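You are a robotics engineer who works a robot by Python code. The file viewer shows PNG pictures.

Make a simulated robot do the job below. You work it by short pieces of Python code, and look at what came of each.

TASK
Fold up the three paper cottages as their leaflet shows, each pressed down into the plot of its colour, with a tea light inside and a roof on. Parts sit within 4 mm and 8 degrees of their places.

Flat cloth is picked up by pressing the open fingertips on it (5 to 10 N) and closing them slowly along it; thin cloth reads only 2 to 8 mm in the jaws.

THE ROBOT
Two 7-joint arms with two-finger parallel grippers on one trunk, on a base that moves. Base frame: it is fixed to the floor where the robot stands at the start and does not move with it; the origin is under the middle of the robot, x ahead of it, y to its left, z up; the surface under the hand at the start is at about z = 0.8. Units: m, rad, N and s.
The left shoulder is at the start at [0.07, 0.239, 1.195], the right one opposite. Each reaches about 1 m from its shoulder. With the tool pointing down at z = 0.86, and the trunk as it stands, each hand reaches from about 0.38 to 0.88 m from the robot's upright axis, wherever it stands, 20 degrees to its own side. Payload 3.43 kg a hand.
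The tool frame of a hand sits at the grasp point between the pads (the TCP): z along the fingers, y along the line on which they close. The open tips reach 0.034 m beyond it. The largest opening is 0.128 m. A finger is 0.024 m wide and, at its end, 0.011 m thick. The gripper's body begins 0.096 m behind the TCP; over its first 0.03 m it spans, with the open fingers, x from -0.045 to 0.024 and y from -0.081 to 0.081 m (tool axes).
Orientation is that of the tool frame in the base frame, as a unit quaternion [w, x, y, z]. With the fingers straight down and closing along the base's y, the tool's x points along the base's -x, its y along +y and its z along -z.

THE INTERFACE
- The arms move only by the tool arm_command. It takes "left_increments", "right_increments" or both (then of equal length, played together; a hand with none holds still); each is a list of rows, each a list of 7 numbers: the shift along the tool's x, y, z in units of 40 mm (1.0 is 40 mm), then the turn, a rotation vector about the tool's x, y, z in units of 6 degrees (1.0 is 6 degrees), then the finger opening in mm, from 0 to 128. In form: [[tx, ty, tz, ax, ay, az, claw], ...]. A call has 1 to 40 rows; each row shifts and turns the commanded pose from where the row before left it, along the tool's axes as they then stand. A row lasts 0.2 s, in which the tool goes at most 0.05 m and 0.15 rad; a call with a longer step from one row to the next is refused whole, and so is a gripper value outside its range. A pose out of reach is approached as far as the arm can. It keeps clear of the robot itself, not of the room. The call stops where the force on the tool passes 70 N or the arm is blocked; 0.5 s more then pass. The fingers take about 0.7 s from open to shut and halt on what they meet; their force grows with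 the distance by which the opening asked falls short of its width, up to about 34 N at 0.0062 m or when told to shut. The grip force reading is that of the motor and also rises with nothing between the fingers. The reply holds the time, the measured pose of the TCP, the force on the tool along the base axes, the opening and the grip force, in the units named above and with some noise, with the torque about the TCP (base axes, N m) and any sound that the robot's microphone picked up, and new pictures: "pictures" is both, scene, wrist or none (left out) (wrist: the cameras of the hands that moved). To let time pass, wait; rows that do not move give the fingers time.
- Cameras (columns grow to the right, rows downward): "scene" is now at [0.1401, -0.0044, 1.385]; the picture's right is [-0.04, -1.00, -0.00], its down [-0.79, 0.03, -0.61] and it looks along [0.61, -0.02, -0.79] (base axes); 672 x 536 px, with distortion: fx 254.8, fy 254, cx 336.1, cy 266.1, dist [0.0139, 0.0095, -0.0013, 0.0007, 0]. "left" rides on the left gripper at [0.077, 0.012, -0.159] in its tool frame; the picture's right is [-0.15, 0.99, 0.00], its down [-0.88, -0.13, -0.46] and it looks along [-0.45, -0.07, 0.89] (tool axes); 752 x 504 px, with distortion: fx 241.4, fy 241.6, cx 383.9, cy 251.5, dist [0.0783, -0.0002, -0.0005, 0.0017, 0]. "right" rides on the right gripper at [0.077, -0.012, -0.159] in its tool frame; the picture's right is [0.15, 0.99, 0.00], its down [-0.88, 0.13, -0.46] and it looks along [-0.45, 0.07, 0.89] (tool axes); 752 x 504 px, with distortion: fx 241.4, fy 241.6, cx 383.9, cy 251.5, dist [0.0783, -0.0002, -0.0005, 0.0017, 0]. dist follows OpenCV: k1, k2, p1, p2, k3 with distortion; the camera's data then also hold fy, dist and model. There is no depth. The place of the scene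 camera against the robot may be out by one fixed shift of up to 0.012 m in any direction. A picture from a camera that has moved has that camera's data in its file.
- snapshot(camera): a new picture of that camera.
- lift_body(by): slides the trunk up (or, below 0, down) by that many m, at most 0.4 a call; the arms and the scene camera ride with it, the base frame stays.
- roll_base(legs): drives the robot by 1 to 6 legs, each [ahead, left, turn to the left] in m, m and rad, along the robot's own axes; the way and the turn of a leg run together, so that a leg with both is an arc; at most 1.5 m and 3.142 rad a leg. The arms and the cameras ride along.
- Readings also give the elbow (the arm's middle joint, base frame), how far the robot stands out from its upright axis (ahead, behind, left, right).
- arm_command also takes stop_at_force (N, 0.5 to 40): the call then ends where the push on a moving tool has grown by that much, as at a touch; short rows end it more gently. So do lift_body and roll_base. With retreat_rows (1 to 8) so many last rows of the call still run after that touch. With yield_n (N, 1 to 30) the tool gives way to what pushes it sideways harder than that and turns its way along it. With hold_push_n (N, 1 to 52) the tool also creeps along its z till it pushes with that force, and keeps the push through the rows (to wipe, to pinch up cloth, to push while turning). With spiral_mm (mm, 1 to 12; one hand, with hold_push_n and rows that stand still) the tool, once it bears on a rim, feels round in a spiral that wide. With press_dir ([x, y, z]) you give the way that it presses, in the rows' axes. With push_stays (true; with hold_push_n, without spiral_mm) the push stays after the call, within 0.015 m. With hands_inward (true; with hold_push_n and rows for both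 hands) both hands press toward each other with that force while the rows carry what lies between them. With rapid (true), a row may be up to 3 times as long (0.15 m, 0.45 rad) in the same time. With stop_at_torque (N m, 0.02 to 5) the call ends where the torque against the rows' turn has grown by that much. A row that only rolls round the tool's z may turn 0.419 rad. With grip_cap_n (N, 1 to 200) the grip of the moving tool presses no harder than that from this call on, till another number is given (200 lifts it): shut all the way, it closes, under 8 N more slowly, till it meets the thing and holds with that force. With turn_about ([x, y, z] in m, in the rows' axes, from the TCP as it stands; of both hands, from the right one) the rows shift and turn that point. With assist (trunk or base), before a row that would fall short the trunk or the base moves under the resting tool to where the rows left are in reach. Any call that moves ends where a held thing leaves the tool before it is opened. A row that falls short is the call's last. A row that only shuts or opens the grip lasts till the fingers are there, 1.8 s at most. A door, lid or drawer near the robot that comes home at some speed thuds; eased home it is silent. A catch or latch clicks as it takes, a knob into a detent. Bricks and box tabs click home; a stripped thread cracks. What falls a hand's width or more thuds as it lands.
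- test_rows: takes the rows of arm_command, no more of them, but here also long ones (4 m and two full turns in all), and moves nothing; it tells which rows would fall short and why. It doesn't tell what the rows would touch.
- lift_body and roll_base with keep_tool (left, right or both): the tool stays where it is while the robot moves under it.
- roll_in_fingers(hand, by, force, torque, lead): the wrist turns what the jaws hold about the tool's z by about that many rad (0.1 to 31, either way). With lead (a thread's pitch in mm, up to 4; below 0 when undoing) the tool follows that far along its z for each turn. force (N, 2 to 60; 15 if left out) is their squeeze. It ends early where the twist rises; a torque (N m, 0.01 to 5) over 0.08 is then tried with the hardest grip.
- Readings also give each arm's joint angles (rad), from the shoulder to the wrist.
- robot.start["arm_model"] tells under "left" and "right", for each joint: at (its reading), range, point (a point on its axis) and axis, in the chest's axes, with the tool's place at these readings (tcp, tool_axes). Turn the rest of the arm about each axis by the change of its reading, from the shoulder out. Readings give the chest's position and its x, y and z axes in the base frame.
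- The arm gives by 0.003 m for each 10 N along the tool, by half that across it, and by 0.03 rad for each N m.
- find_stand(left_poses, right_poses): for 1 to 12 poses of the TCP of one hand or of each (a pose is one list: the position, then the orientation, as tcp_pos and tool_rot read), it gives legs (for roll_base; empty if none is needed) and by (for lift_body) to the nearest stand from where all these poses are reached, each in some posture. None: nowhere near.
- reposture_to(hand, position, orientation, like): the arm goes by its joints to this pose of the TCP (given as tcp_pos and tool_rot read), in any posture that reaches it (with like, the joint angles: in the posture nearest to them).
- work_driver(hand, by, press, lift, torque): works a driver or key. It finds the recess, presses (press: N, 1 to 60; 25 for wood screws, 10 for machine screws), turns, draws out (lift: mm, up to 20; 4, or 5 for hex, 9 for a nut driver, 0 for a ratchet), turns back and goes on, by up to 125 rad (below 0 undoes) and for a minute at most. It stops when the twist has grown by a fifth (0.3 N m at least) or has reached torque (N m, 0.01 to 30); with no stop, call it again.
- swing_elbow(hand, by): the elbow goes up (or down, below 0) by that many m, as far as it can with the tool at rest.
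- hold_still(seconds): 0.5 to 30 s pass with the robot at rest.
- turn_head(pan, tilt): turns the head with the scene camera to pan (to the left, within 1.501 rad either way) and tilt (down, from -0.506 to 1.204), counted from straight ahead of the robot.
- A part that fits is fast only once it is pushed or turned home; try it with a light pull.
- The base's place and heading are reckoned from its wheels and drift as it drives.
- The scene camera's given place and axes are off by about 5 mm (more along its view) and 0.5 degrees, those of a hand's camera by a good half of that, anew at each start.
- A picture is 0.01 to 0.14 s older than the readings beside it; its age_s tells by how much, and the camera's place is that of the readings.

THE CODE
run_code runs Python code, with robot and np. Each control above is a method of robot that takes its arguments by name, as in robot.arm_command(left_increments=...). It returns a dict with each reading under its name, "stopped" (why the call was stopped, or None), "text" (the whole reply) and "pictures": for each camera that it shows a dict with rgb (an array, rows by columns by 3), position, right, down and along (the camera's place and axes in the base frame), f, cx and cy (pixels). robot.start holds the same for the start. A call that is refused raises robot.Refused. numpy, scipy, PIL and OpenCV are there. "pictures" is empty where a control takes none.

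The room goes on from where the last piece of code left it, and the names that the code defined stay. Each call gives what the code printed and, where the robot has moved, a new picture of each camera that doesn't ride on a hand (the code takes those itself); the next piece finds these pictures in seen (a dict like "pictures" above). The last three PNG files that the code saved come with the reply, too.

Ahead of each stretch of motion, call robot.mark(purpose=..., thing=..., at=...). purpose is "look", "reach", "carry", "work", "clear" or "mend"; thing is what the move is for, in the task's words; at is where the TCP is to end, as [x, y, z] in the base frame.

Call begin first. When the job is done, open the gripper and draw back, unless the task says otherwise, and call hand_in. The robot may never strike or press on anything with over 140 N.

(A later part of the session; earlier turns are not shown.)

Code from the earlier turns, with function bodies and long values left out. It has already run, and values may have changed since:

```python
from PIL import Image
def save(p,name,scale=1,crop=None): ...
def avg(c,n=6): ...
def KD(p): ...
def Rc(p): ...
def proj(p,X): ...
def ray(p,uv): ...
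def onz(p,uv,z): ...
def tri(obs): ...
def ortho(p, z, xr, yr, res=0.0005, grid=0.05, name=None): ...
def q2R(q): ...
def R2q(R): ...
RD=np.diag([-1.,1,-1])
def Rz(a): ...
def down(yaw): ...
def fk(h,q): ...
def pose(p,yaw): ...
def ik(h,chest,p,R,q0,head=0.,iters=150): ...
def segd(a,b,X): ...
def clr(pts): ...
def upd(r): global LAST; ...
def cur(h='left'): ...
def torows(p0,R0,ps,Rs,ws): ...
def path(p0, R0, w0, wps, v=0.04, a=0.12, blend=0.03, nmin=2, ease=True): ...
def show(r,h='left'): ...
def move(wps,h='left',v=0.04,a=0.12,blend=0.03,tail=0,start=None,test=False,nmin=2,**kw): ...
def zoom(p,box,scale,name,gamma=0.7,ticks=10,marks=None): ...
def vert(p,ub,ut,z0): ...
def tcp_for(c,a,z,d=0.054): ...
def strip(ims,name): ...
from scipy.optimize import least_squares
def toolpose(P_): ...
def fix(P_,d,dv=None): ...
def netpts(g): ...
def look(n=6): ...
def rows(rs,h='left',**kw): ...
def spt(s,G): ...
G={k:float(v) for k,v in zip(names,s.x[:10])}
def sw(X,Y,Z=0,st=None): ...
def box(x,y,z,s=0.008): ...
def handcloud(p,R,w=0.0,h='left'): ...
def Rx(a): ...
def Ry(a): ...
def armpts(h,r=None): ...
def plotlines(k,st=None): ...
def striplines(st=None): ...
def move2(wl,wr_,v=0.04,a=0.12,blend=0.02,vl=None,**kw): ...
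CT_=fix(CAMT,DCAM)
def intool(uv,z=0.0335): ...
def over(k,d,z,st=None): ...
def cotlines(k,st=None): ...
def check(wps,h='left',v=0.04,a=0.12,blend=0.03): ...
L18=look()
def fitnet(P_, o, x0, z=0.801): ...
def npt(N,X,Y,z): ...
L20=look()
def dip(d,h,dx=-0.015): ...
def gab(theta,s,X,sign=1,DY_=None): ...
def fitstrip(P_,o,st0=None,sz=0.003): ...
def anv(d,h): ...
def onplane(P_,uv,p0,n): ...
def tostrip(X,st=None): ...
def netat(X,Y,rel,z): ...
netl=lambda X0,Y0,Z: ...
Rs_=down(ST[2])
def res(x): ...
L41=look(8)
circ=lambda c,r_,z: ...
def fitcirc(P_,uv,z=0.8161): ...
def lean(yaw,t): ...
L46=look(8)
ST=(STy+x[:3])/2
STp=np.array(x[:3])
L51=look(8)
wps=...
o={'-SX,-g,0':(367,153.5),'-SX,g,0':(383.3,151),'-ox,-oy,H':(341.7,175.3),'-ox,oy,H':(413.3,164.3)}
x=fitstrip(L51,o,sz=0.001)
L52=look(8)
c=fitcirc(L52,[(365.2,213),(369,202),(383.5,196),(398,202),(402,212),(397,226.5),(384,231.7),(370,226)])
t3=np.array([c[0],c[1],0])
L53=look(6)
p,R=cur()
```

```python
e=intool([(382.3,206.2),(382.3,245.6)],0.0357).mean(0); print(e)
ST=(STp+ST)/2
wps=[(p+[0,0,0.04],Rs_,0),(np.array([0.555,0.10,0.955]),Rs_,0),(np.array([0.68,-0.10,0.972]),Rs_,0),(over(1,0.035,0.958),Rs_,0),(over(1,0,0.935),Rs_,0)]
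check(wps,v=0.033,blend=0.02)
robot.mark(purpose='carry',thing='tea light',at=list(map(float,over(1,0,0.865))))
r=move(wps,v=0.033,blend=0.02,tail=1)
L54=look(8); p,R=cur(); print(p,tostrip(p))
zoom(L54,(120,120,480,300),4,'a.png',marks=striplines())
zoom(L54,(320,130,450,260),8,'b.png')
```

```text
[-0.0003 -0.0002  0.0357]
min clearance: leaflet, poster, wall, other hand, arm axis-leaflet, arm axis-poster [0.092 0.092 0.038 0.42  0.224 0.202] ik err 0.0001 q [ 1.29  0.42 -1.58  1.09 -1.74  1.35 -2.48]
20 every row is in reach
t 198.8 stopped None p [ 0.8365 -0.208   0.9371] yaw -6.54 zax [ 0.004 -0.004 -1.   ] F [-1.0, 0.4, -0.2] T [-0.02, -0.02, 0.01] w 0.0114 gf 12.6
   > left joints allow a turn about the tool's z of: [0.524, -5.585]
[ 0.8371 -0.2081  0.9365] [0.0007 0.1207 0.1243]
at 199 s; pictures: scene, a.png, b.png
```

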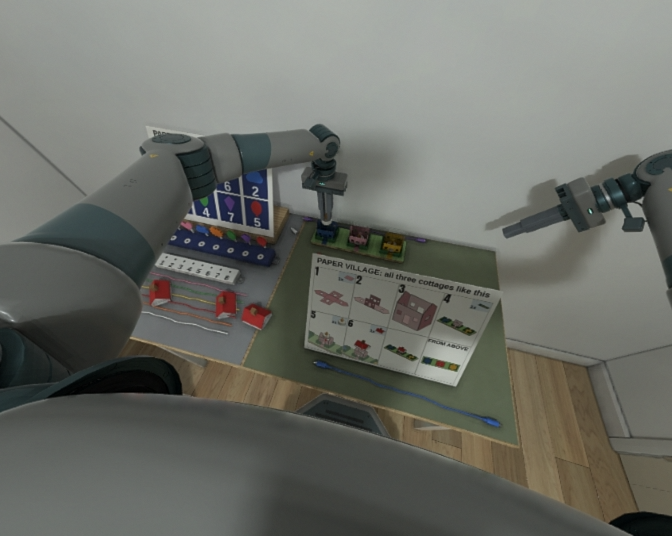

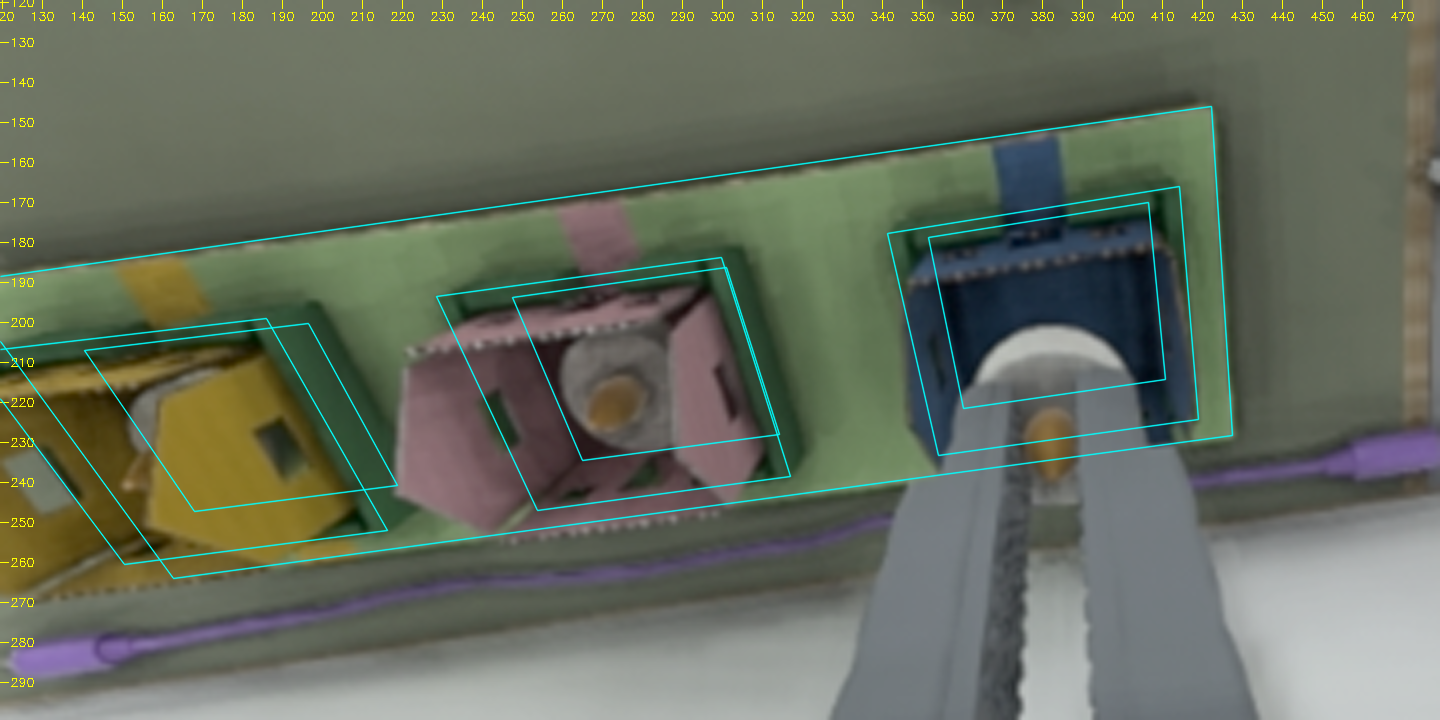

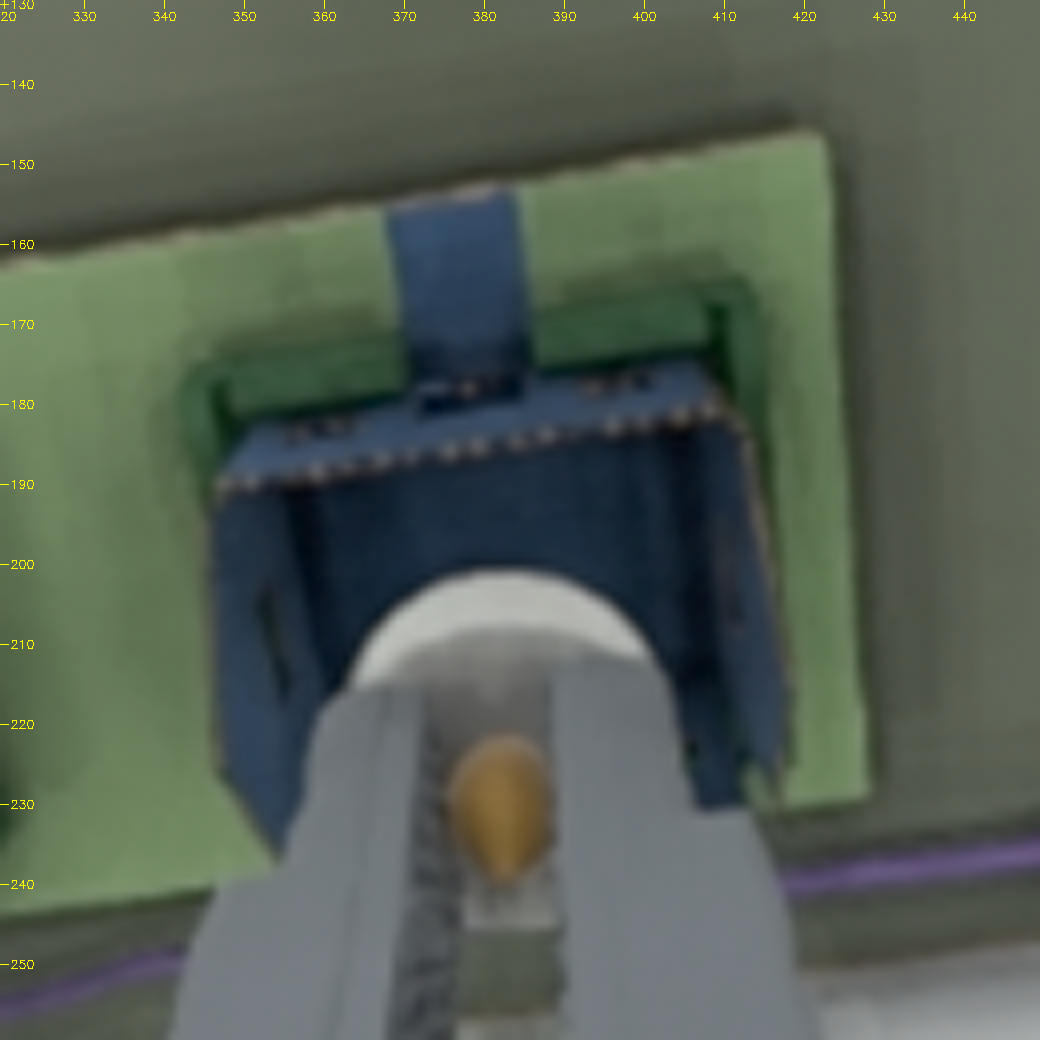

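```python
o={'-SX,SY,0':(422.5,146.3),'SX,SY,0':(428,229),'-SX,P-g,0':(367.7,155.7),'-SX,P+g,0':(384,153.3),'-ox,P-oy,H':(342,177.5),'-ox,P+oy,H':(414,166.5),'-SX,-g,0':(258.5,171.3),'-SX,g,0':(274.5,169),'-ox,oy,0':(305,181)}
x=fitstrip(L54,o,sz=0.001); STb=np.array(x[:3]); print(tostrip(cur()[0],STb))
tg=sw(-0.0008,G['P'],0,STb); tg[2]=0.8635
a_=tg.copy(); a_[2]=0.915; c_=tg.copy(); c_[2]=0.870
r=move([(a_,Rs_,0),(c_,Rs_,0)],v=0.012,blend=0.005)
r=move([(tg,Rs_,0)],v=0.002,tail=3,stop_at_force=3)
L55=look(8); p,R=cur(); print(p,tostrip(p,STb))
zoom(L55,(300,140,470,300),6,'a.png')
```

```text
strip [ 0.823  -0.3281 -6.4304  0.0005] cost 3.4 19
[0.0006 0.1208 0.1243]
t 200.7 stopped None p [ 0.8344 -0.2081  0.8706] yaw -6.65 zax [-0.002  0.006 -1.   ] F [0.0, 0.5, 0.6] T [-0.01, -0.01, -0.01] w 0.0114 gf 13.3
   > left joints allow a turn about the tool's z of: [0.349, -5.585]
t 202.4 stopped stopped in row 6 (left hand): the force on the tool changed by as much as was asked; the commanded pose now lies on the row's line, as far along as the tool got p [ 0.8353 -0.2093  0.8664] yaw -6.65 zax [ 0.     0.004 -1.   ] F [0.1, -0.6, -0.1] T [-0.02, -0.09, -0.01] w 0.0114 gf 12.0
   > left joints allow a turn about the tool's z of: [0.349, -5.585]
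   > stopped in row 6 (left hand): the force on the tool changed by as much as was asked; the commanded pose now lies on the row's line, as far along as the tool got
[ 0.835  -0.2085  0.8662] [-0.0015  0.1203  0.054 ]
at 202 s; pictures: scene, a.png
```

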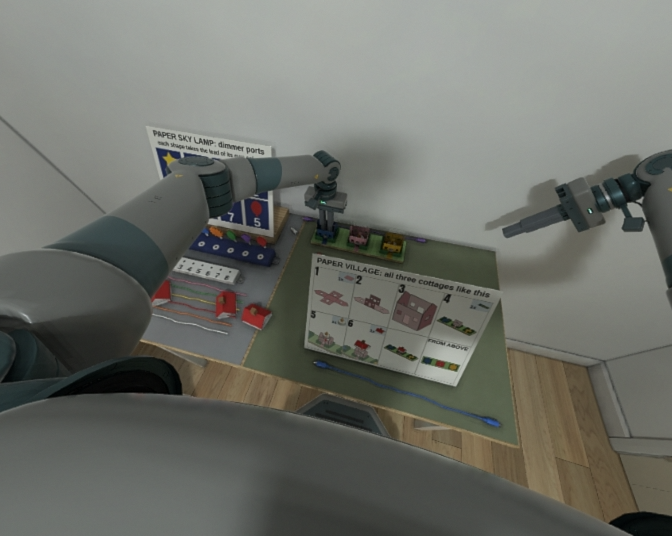

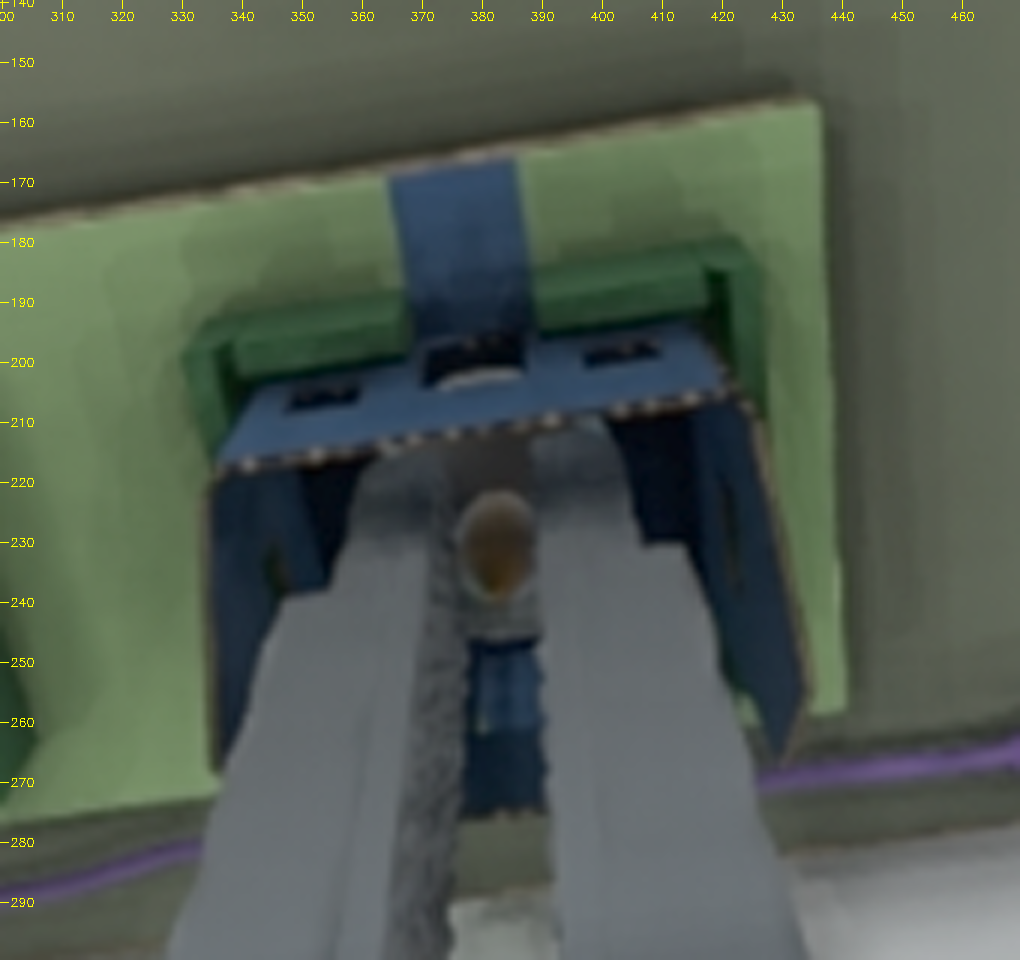

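```python
p,R=cur()
robot.mark(purpose='clear',thing='tea light',at=list(map(float,p+[0,0,0.075])))
r=rows([[0,0,0,0,0,0,19]],grip_cap_n=200)
r=rows([[0,0,-d/0.04,0,0,0,19] for d in (0.004,0.009,0.014,0.018,0.018,0.012)])
L56=look(8); p,R=cur(); print(p)
zoom(L56,(320,140,450,270),8,'a.png')
zoom(L52,(95,175,240,270),9,'b.png')
```

```text
t 202.7 stopped None p [ 0.8341 -0.2089  0.8661] yaw -6.65 zax [-0.002  0.004 -1.   ] F [0.0, -0.5, -0.5] T [0.03, 0.02, -0.04] w 0.019 gf 0.0
   > left joints allow a turn about the tool's z of: [0.349, -5.585]
t 204.4 stopped None p [ 0.8342 -0.2068  0.9429] yaw -6.65 zax [ 0.     0.004 -1.   ] F [0.1, -0.2, -0.1] T [0.01, 0.0, 0.03] w 0.019 gf 0.0
   > left joints allow a turn about the tool's z of: [0.524, -5.585]
[ 0.8357 -0.2076  0.9421]
at 204 s; pictures: scene, a.png, b.png
```

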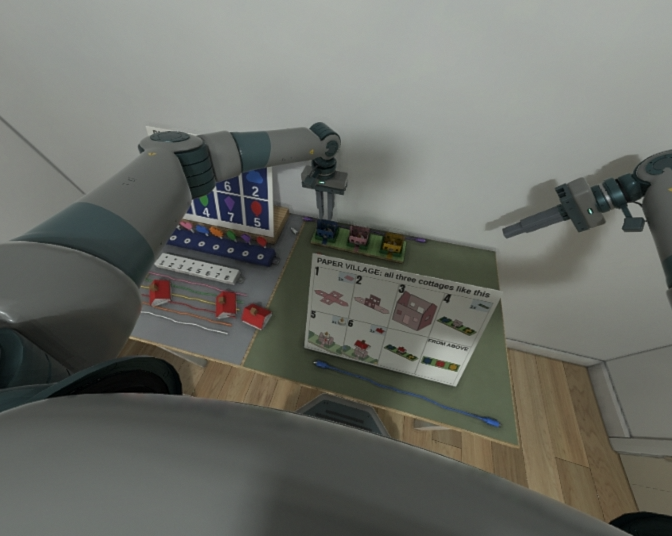

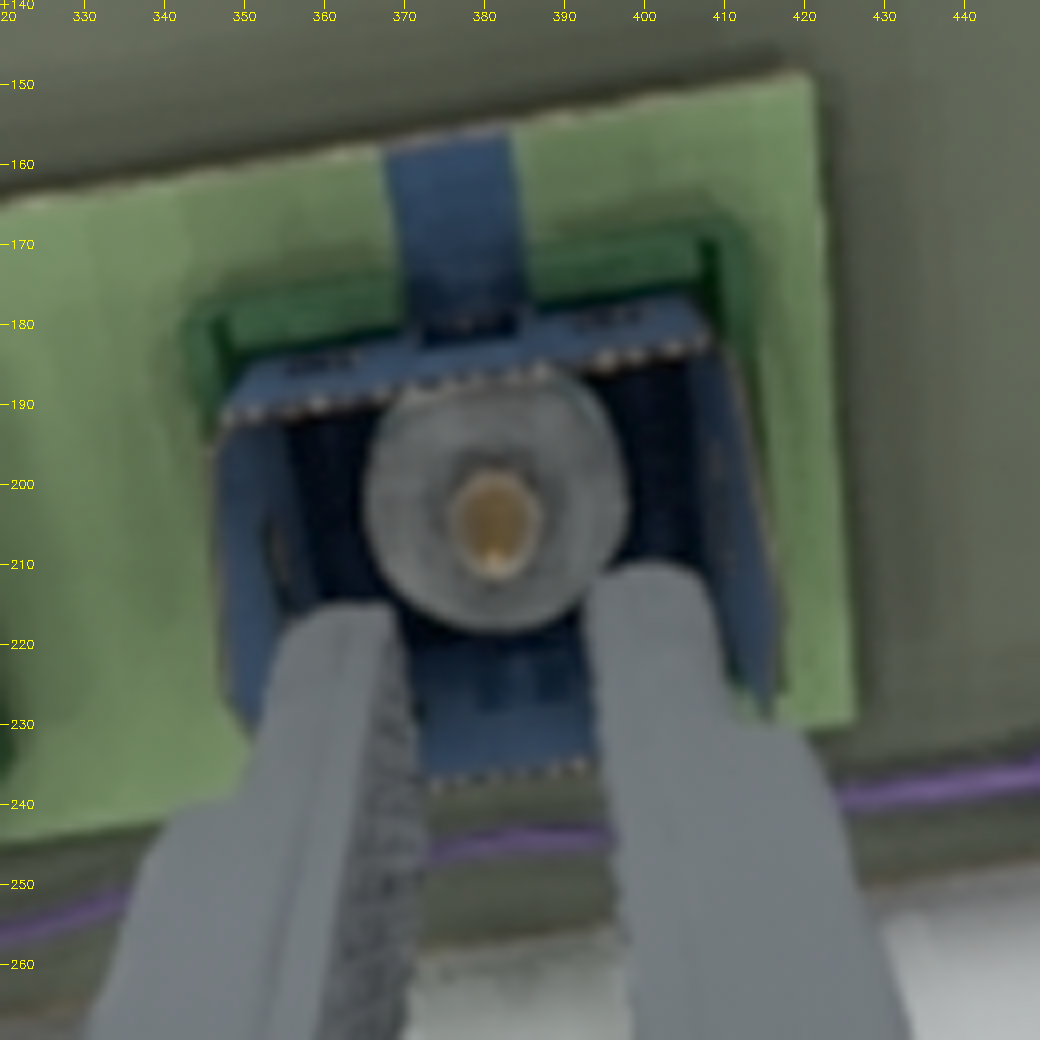

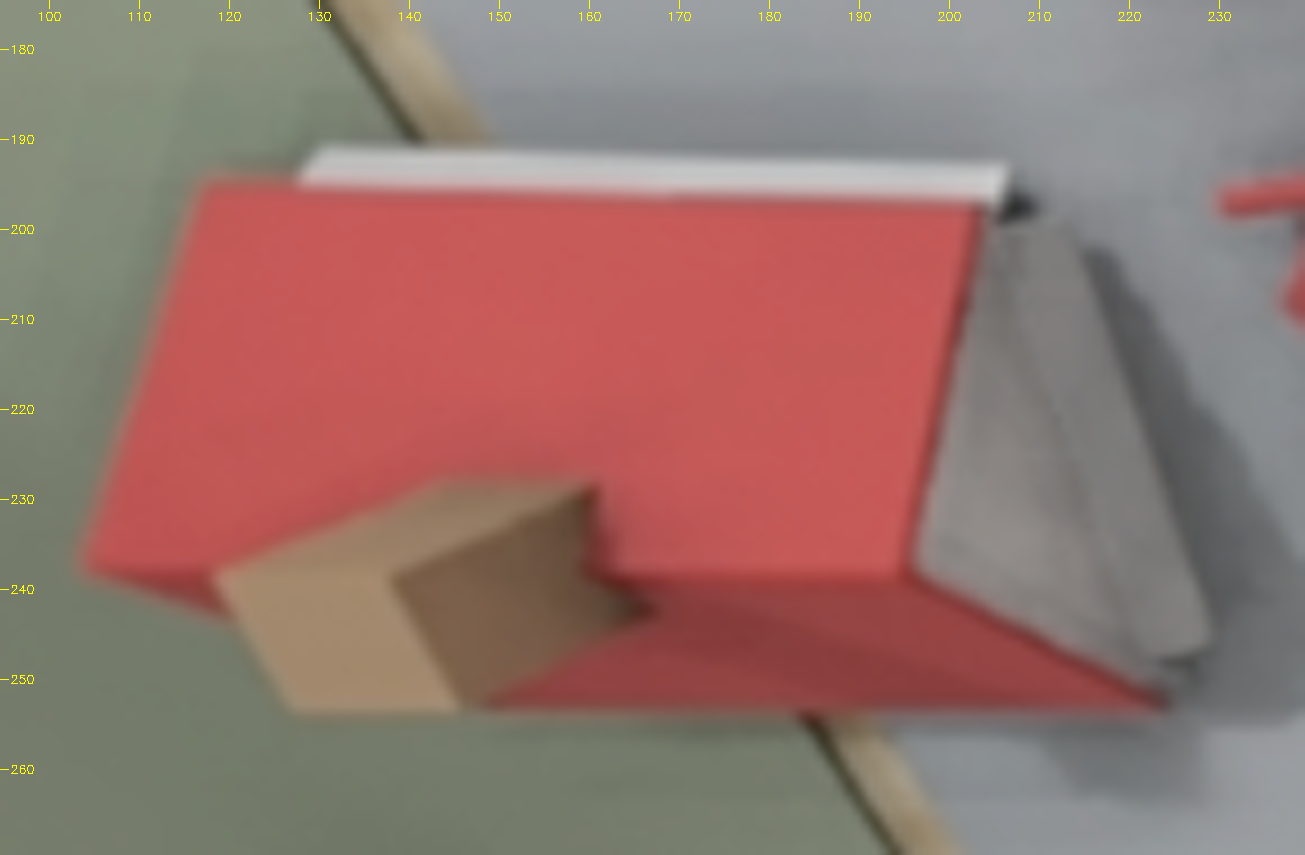

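```python
o={'-SX,SY,0':(421,148.7),'SX,SY,0':(426.3,229.7),'-SX,P-g,0':(367.3,158.3),'-SX,P+g,0':(383.2,155.7),'-ox,P-oy,H':(342,179.3),'-ox,P+oy,H':(412.5,168.7)}
x=fitstrip(L56,o,sz=0.001)
c=fitcirc(L56,[(365,202),(367.5,192),(395,192),(398,202),(393,213.5),(381.5,218.3),(369,213)],G['zs']+x[3]+0.0013+0.015)
print('tea light offset',tostrip([c[0],c[1],0],x[:3])[:2]-[0,G['P']])
RO=[(0,L20,{'-a,-b,he':(343.5,30.5),'-a,b,he':(477.5,14),'0,-b,hr':(346,94.5),'0,b,hr':(487.3,78),'a,-b,he':(358,152),'a,b,he':(465,141.7),'-cx,-cy,hc':(403.5,64),'-cx,cy,hc':(435,60),'cx,cy,hc':(434.3,99),'cx,-cy,hc':(404.5,102.5)}),
(0,L41,{'-a,-b,he':(430.5,117.5),'-a,b,he':(515,29.5),'0,-b,hr':(461.3,149.3),'0,b,hr':(558.3,61),'a,-b,he':(471,172),'a,b,he':(552.5,104),'-cx,-cy,hc':(500.3,108.3),'-cx,cy,hc':(521,89),'cx,cy,hc':(531.7,107.7),'cx,-cy,hc':(511,126),'-sa,-sb,h0':(430,113),'-sa,sb,h0':(504,35.7),'-ea,-eb,h0':(430.3,122.5),'ea,-eb,h0':(464.5,168.5)}),
(0,L52,{'-a,-b,he':(117,194.5),'-a,b,he':(203.5,197.3),'0,-b,hr':(103.3,238),'0,b,hr':(195.3,238.5),'a,b,he':(224.5,253.5),'-cx,-cy,hc':(118,238.3),'-cx,cy,hc':(137.5,238.7),'cx,cy,hc':(146,253.7),'cx,-cy,hc':(127,253.7),'-sa,-sb,h0':(130,190.7),'-sa,sb,h0':(207,192.7),'-ea,eb,h0':(213,198.7),'ea,eb,h0':(229.5,246.5)}),
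(1,L52,{'-a,-b,he':(280,170),'-a,b,he':(334,230),'0,-b,hr':(242,198.5),'0,b,hr':(304,258.5),'a,-b,he':(236.7,208),'a,b,he':(293,261),'-cx,-cy,hc':(267.7,226.5),'-cx,cy,hc':(280,238),'cx,cy,hc':(269,248),'cx,-cy,hc':(256.3,236),'-sa,-sb,h0':(286.5,169.7),'-sa,sb,h0':(335,224)}),
(1,L46,{'a,-b,he':(485.5,274.7),'0,-b,hr':(525.3,275),'-a,-b,he':(540.3,245),'-ea,-eb,h0':(531,242.3)}),
(1,L18,{'cx,-cy,hc':(602.5,43.5),'cx,cy,hc':(610,67.5),'-cx,cy,hc':(642,42),'-cx,-cy,hc':(634,16.5),'0,b,hr':(616,106.5),'-a,b,he':(633.5,73)}),
(2,L52,{'a,-b,he':(469.7,162.7),'0,-b,hr':(515.3,136.7),'-a,-b,he':(534,102),'-a,b,he':(579,168.3),'0,b,hr':(564.5,201.5),'a,b,he':(516,216.7),'-cx,-cy,hc':(559,159.7),'cx,-cy,hc':(539.5,174.7),'-cx,cy,hc':(569,173),'cx,cy,hc':(549.5,188.5),'ea,-eb,h0':(469.3,157),'-ea,-eb,h0':(523,105.5)})]
names=['a','b','he','hr','cx','cy','hc','sa','sb','ea','eb']; x0=[0.029,0.035,0.012,0.036,0.008,0.007,0.055,0.03,0.031,0.026,0.036]
def rw(s,g,q): return Rz(q[2])@np.array(eval(s,{},g),float)+[q[0],q[1],0.800]
def res(x):
    g=dict(zip(names,x)); g['h0']=0.0008; Q=x[11:20].reshape(3,3); D=x[20:].reshape(-1,3); o=[]
    for (k,P_,ob),d in zip(RO,D):
        o+=list(((proj(P_,np.array([rw(s,g,Q[k])+d for s in ob]))-np.array(list(ob.values())))/0.5).ravel())+list(d/0.001)
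    return np.array(o)
s=least_squares(res,np.r_[x0,0.485,-0.052,-14,0.5,0.052,-70,0.515,0.28,-70,np.zeros(3*len(RO))],x_scale=np.r_[[1e-3]*11,[1e-3,1e-3,1]*3,[1e-3]*(3*len(RO))],loss='soft_l1')
RG=dict(zip(names,s.x)); RG['h0']=0.0008; RQ=s.x[11:20].reshape(3,3); print({k:round(v,4) for k,v in RG.items()},RQ,s.x[20:].reshape(-1,3),s.cost,len(s.fun))
```

```text
strip [ 0.8239 -0.3279 -6.4605  0.0002] cost 1.9 13
circle [ 0.8367 -0.209   0.0189] 0.0004
tea light offset [-0.0006 -0.0003]
{'a': np.float64(0.0296), 'b': np.float64(0.0358), 'he': np.float64(0.0103), 'hr': np.float64(0.0374), 'cx': np.float64(0.0069), 'cy': np.float64(0.0068), 'hc': np.float64(0.0534), 'sa': np.float64(0.0313), 'sb': np.float64(0.0332), 'ea': np.float64(0.0259), 'eb': np.float64(0.0371), 'h0': 0.0008} [[  0.486   -0.0524 -14.7206]
 [  0.5045   0.0542 -67.8723]
 [  0.5132   0.2787 -58.5357]] [[-0.0006 -0.0009 -0.001 ]
 [ 0.0004 -0.0001  0.0005]
 [ 0.0001  0.0013 -0.0001]
 [ 0.0006  0.0005 -0.    ]
 [-0.0005 -0.0002 -0.0003]
 [-0.0001 -0.0002 -0.0008]
 [-0.      0.     -0.0002]] 26.4641715377173 163
at 204 s; pictures: none, as the robot has not moved
```

```python
q=RQ[0]; Rr=down(q[2]); c0=np.array([q[0],q[1],0])
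wps=[(np.array([0.79,-0.185,0.962]),Rs_,22),(np.array([0.68,-0.11,0.965]),down(-10),26),(c0+[0.03,-0.008,0.94],Rr,30),(c0+[0,0,0.90],Rr,30)]
check(wps,v=0.034,blend=0.02)
robot.mark(purpose='reach',thing='roof',at=list(map(float,c0+[0,0,0.873])))
r=move(wps,v=0.034,blend=0.02,tail=1)
L57=look(8); print(cur()[0])
def rooflines(q,dz=0.0):
    f=lambda s:rw(s,RG,q)+[0,0,dz]
    return [[f(s) for s in L] for L in (('-a,-b,he','-a,b,he','0,b,hr','a,b,he','a,-b,he','0,-b,hr','-a,-b,he'),('0,-b,hr','0,b,hr'),('-cx,-cy,hc','-cx,cy,hc','cx,cy,hc','cx,-cy,hc','-cx,-cy,hc'),('-sa,-sb,h0','-sa,sb,h0'))]
zoom(L57,(310,140,460,270),7,'b.png',marks=rooflines(q))
zoom(L57,(310,140,460,270),7,'a.png')
```

```text
min clearance: leaflet, poster, wall, other hand, arm axis-leaflet, arm axis-poster [0.06  0.086 0.042 0.422 0.191 0.205] ik err 0.0 q [ 1.06  1.16 -1.75  2.29 -2.17  1.25 -2.06]
15 every row is in reach
t 207.9 stopped None p [ 0.4824 -0.0501  0.8982] yaw -14.82 zax [-0.001 -0.006 -1.   ] F [1.1, 0.5, -0.1] T [0.02, -0.02, -0.01] w 0.0301 gf 0.0
   > left joints allow a turn about the tool's z of: [1.047, -5.236]
[ 0.4834 -0.0503  0.8998]
at 208 s; pictures: scene, b.png, a.png
```

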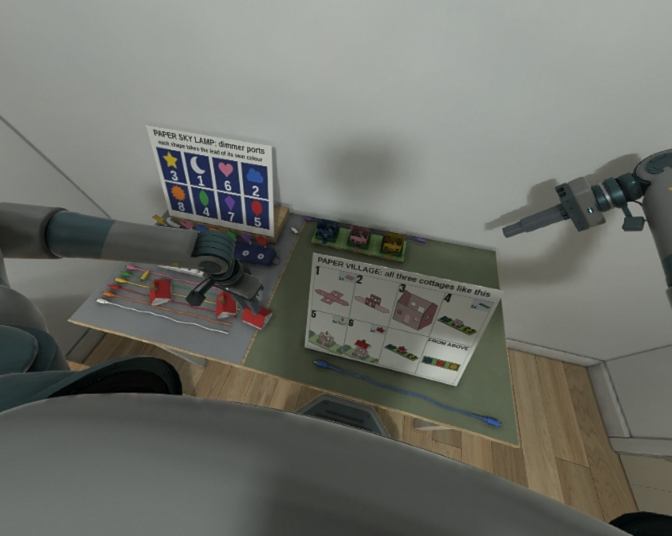

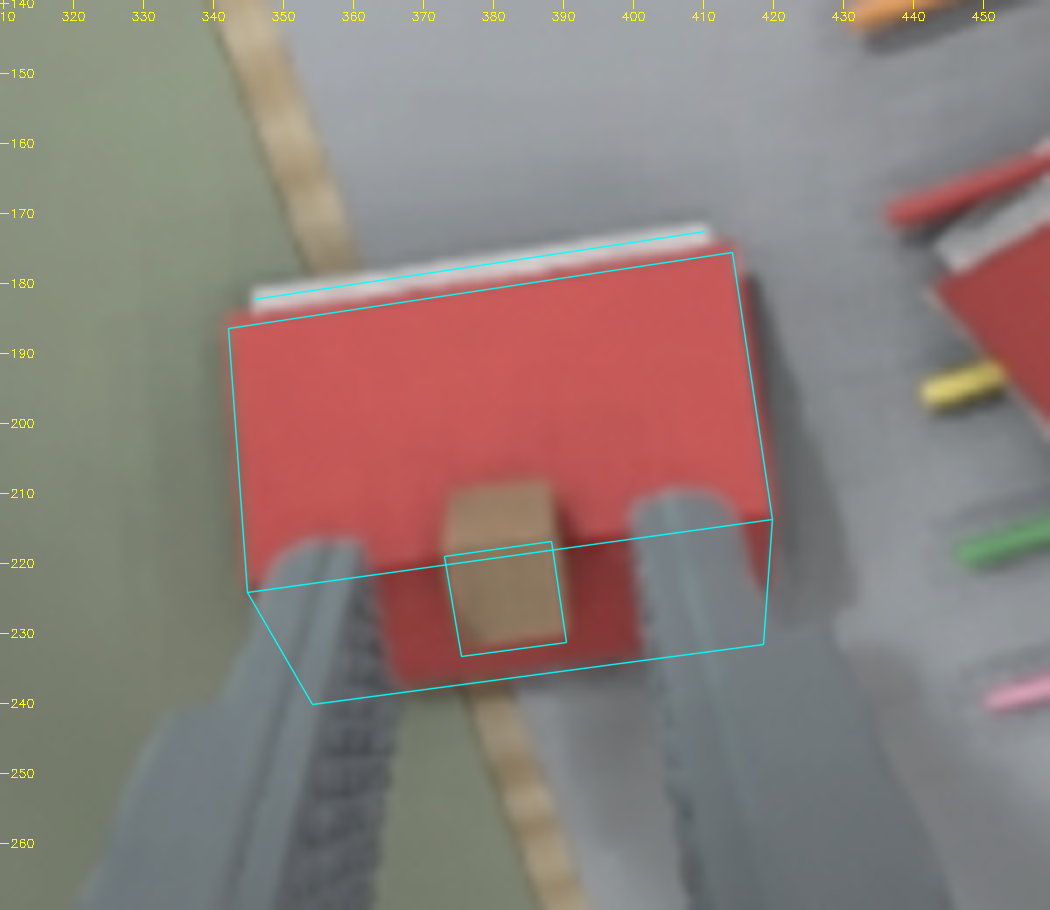

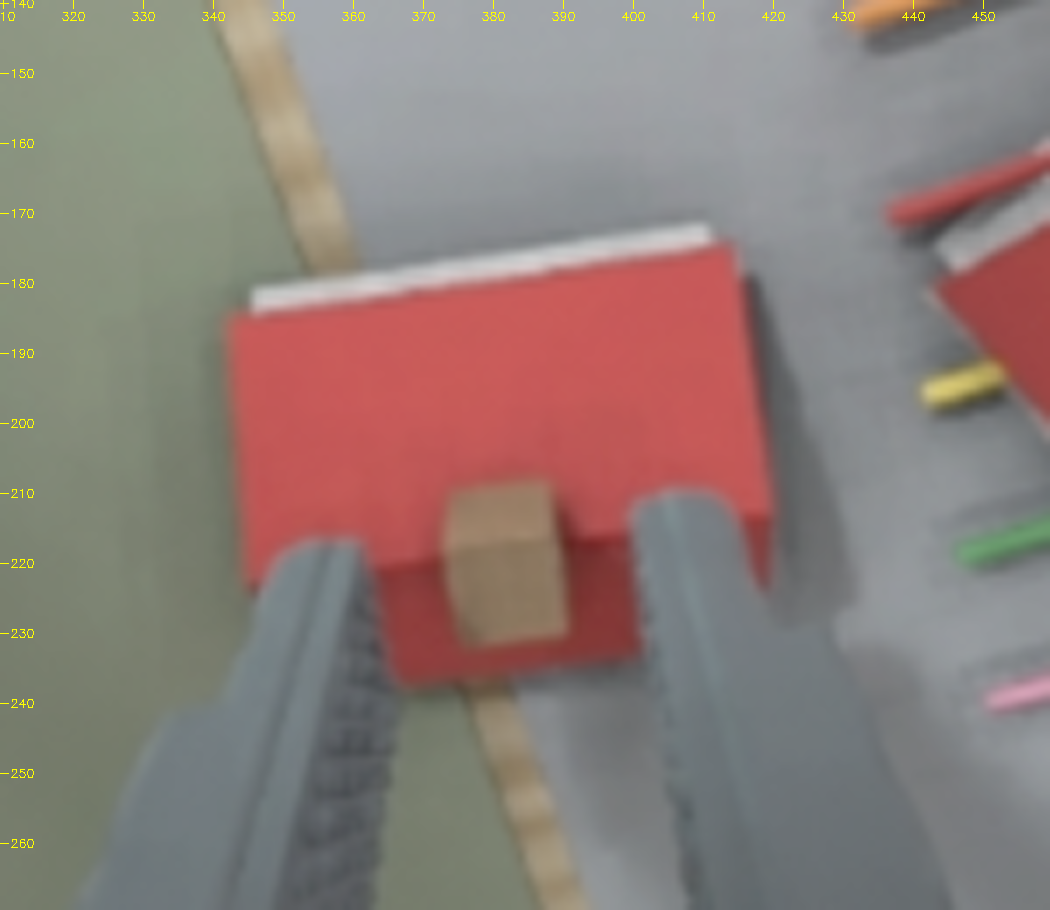

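```python
def fitroof(P_,ob,q0,sz=0.001):
    def res(x): return np.r_[((proj(P_,np.array([rw(s,RG,x[:3])+[0,0,x[3]] for s in ob]))-np.array(list(ob.values())))/0.5).ravel(),x[3]/sz]
    s=least_squares(res,np.r_[q0,0],x_scale=[1e-3,1e-3,1,1e-3],loss='soft_l1'); print('roof',s.x,round(s.cost,1)); return s.x
q=fitroof(L57,{'-a,-b,he':(341.7,184.7),'-a,b,he':(414.7,174),'0,b,hr':(420,212.7),'0,-b,hr':(344.7,222.7),'cx,cy,hc':(390.7,230),'cx,-cy,hc':(375.7,232.3),'-sa,-sb,h0':(345.5,181),'-sa,sb,h0':(410.7,171.3)},RQ[0])
Rr=down(q[2]); c0=np.array([q[0],q[1],0])
r=move([(c0+[0,0,0.8735],Rr,24)],v=0.008,tail=1)
r=rows([[0,0,0,0,0,0,0]],grip_cap_n=20)
L58=look(8); p,R=cur(); print(p)
zoom(L58,(310,150,460,280),7,'a.png')
```

```text
roof [  0.4847  -0.0517 -14.8819   0.0006] 1.3
t 209.7 stopped None p [ 0.4855 -0.0532  0.872 ] yaw -14.82 zax [-0.001 -0.004 -1.   ] F [1.1, -0.6, -1.0] T [-0.01, -0.01, 0.03] w 0.0238 gf 0.1
   > left joints allow a turn about the tool's z of: [1.047, -5.76]
t 210.7 stopped None p [ 0.486  -0.0534  0.8725] yaw -14.82 zax [-0.003 -0.006 -1.   ] F [0.4, 0.9, -0.4] T [0.0, -0.02, -0.01] w 0.0131 gf 19.9
   > left joints allow a turn about the tool's z of: [1.047, -5.76]
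[ 0.4862 -0.0538  0.8729]
at 211 s; pictures: scene, a.png
```

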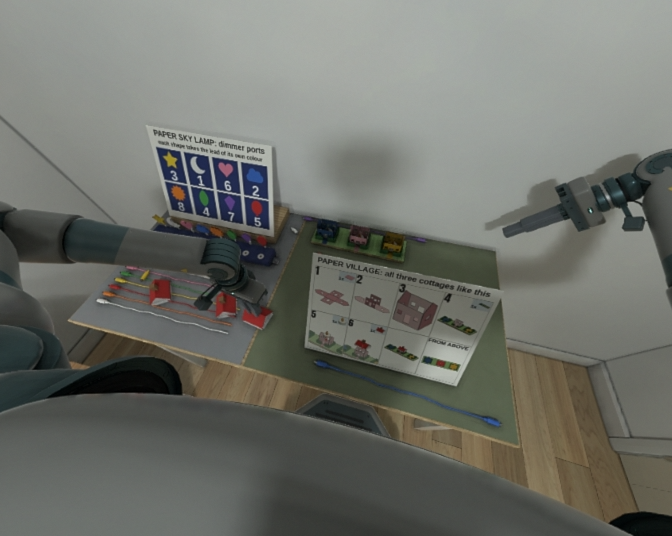

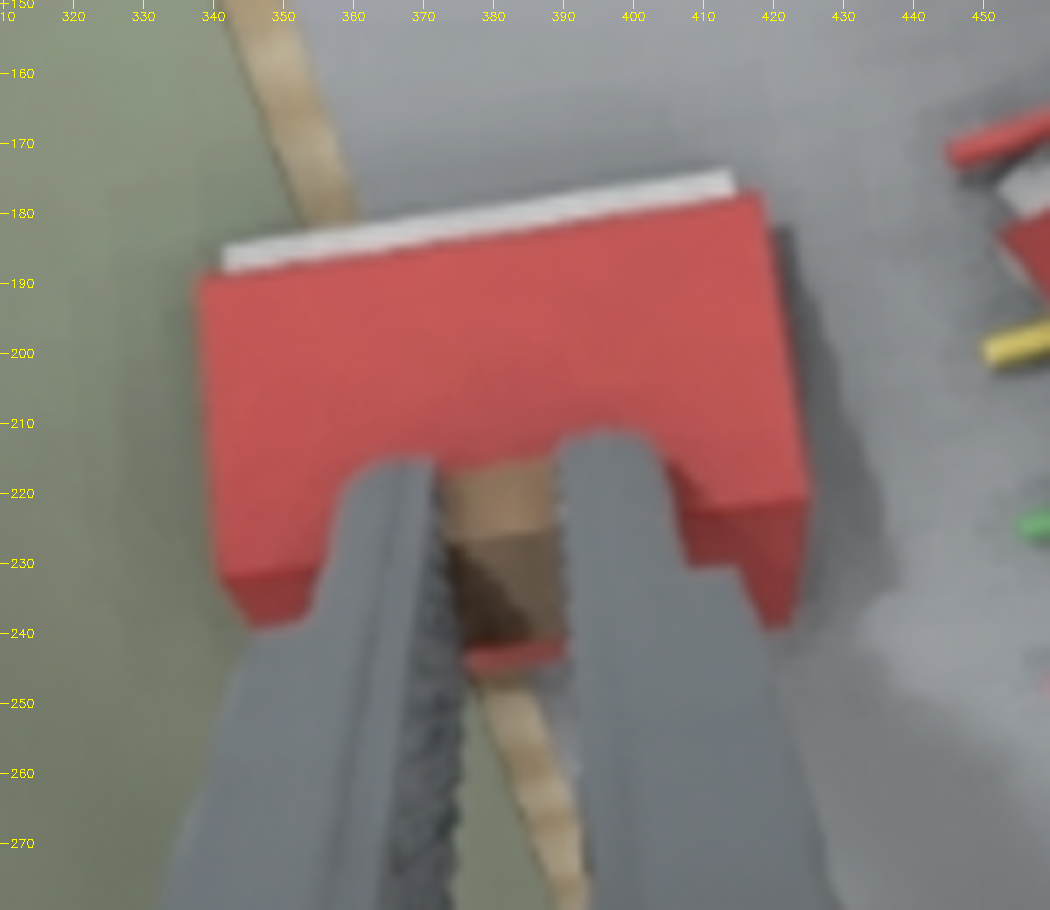

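```python
def rooftool(ob,z0=0.0728):
    # pose of the roof's base centre in the tool frame: x,y,z, turn about z, tilt about y, tilt about x
    def pts(x,keys): 
        M=Rz(x[3])@Ry(x[4])@Rx(x[5])@RD.T
        return np.array([M@np.array(eval(s,{},RG),float)+x[:3] for s in keys])
    def res(x): return np.r_[((proj(CT_,pts(x,ob))-np.array(list(ob.values())))/0.5).ravel(),(x[2]-z0)/0.001,x[4]/1.0,x[5]/0.5]
    s=least_squares(res,[0,0,z0,0,0,0],x_scale=[1e-3]*3+[1]*3,loss='soft_l1'); print('roof in tool',s.x,round(s.cost,1)); return s.x
rt=rooftool({'-a,-b,he':(337.7,189),'-a,b,he':(418.3,177),'0,b,hr':(425.3,220.3),'0,-b,hr':(340.7,232),'-sa,-sb,h0':(341.3,185),'-sa,sb,h0':(413.7,173.7),'cx,cy,hc':(391.3,240.7),'cx,-cy,hc':(375,243)})
ST=np.array([0.8236,-0.3281,-6.3]); Rs_=down(ST[2])
wps=[(p+[0,0,0.06],Rr,0),(np.array([0.55,-0.085,0.985]),down(-12),0),(np.array([0.70,-0.13,0.99]),down(-9),0),(np.array([0.752,-0.30,0.99]),Rs_,0),(over(-1,0.02,0.985),Rs_,0),(over(-1,0,0.970),Rs_,0)]
check(wps,v=0.033,blend=0.02)
```

```text
roof in tool [ 0.0005 -0.0002  0.0725 -0.0775  0.1975 -0.088 ] 1.8
min clearance: leaflet, poster, wall, other hand, arm axis-leaflet, arm axis-poster [0.049 0.137 0.042 0.186 0.195 0.27 ] ik err 0.0001 q [ 1.33 -0.03 -1.55  0.83 -1.77  1.43 -2.3 ]
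22 every row is in reach
at 211 s; pictures: scene
```

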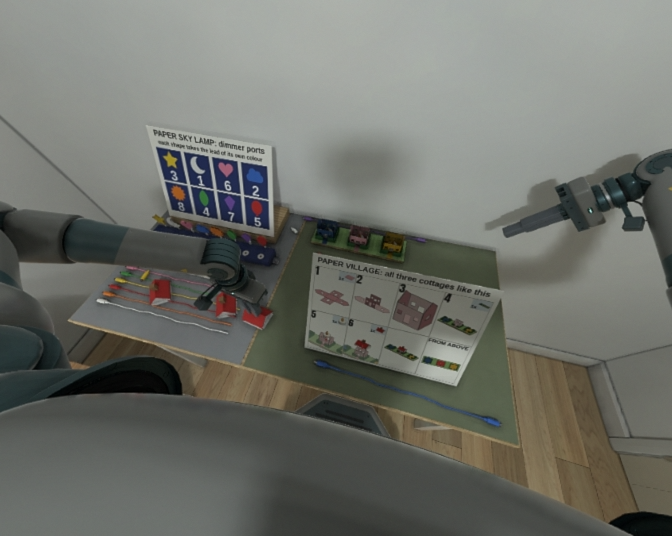

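```python
robot.mark(purpose='carry',thing='roof',at=list(map(float,over(-1,0,0.924))))
r=move(wps,v=0.033,blend=0.02,tail=1)
L59=look(10); R27=avg('right',6); p,R=cur(); print(p,tostrip(p))
zoom(L59,(300,110,580,270),5,'a.png',marks=striplines())
zoom(L59,(310,130,460,280),7,'b.png')
zoom(R27,(395,165,515,245),10,'c.png')
```

```text
t 215.7 stopped None p [ 0.8086 -0.451   0.9676] yaw -6.77 zax [ 0.006  0.004 -1.   ] F [0.2, 0.9, 0.2] T [-0.02, 0.01, 0.05] w 0.0131 gf 19.9
   > left joints allow a turn about the tool's z of: [0.698, -5.411]
[ 0.8099 -0.451   0.9678] [-0.0001 -0.1237  0.1556]
at 216 s; pictures: scene, a.png, b.png, c.png
```

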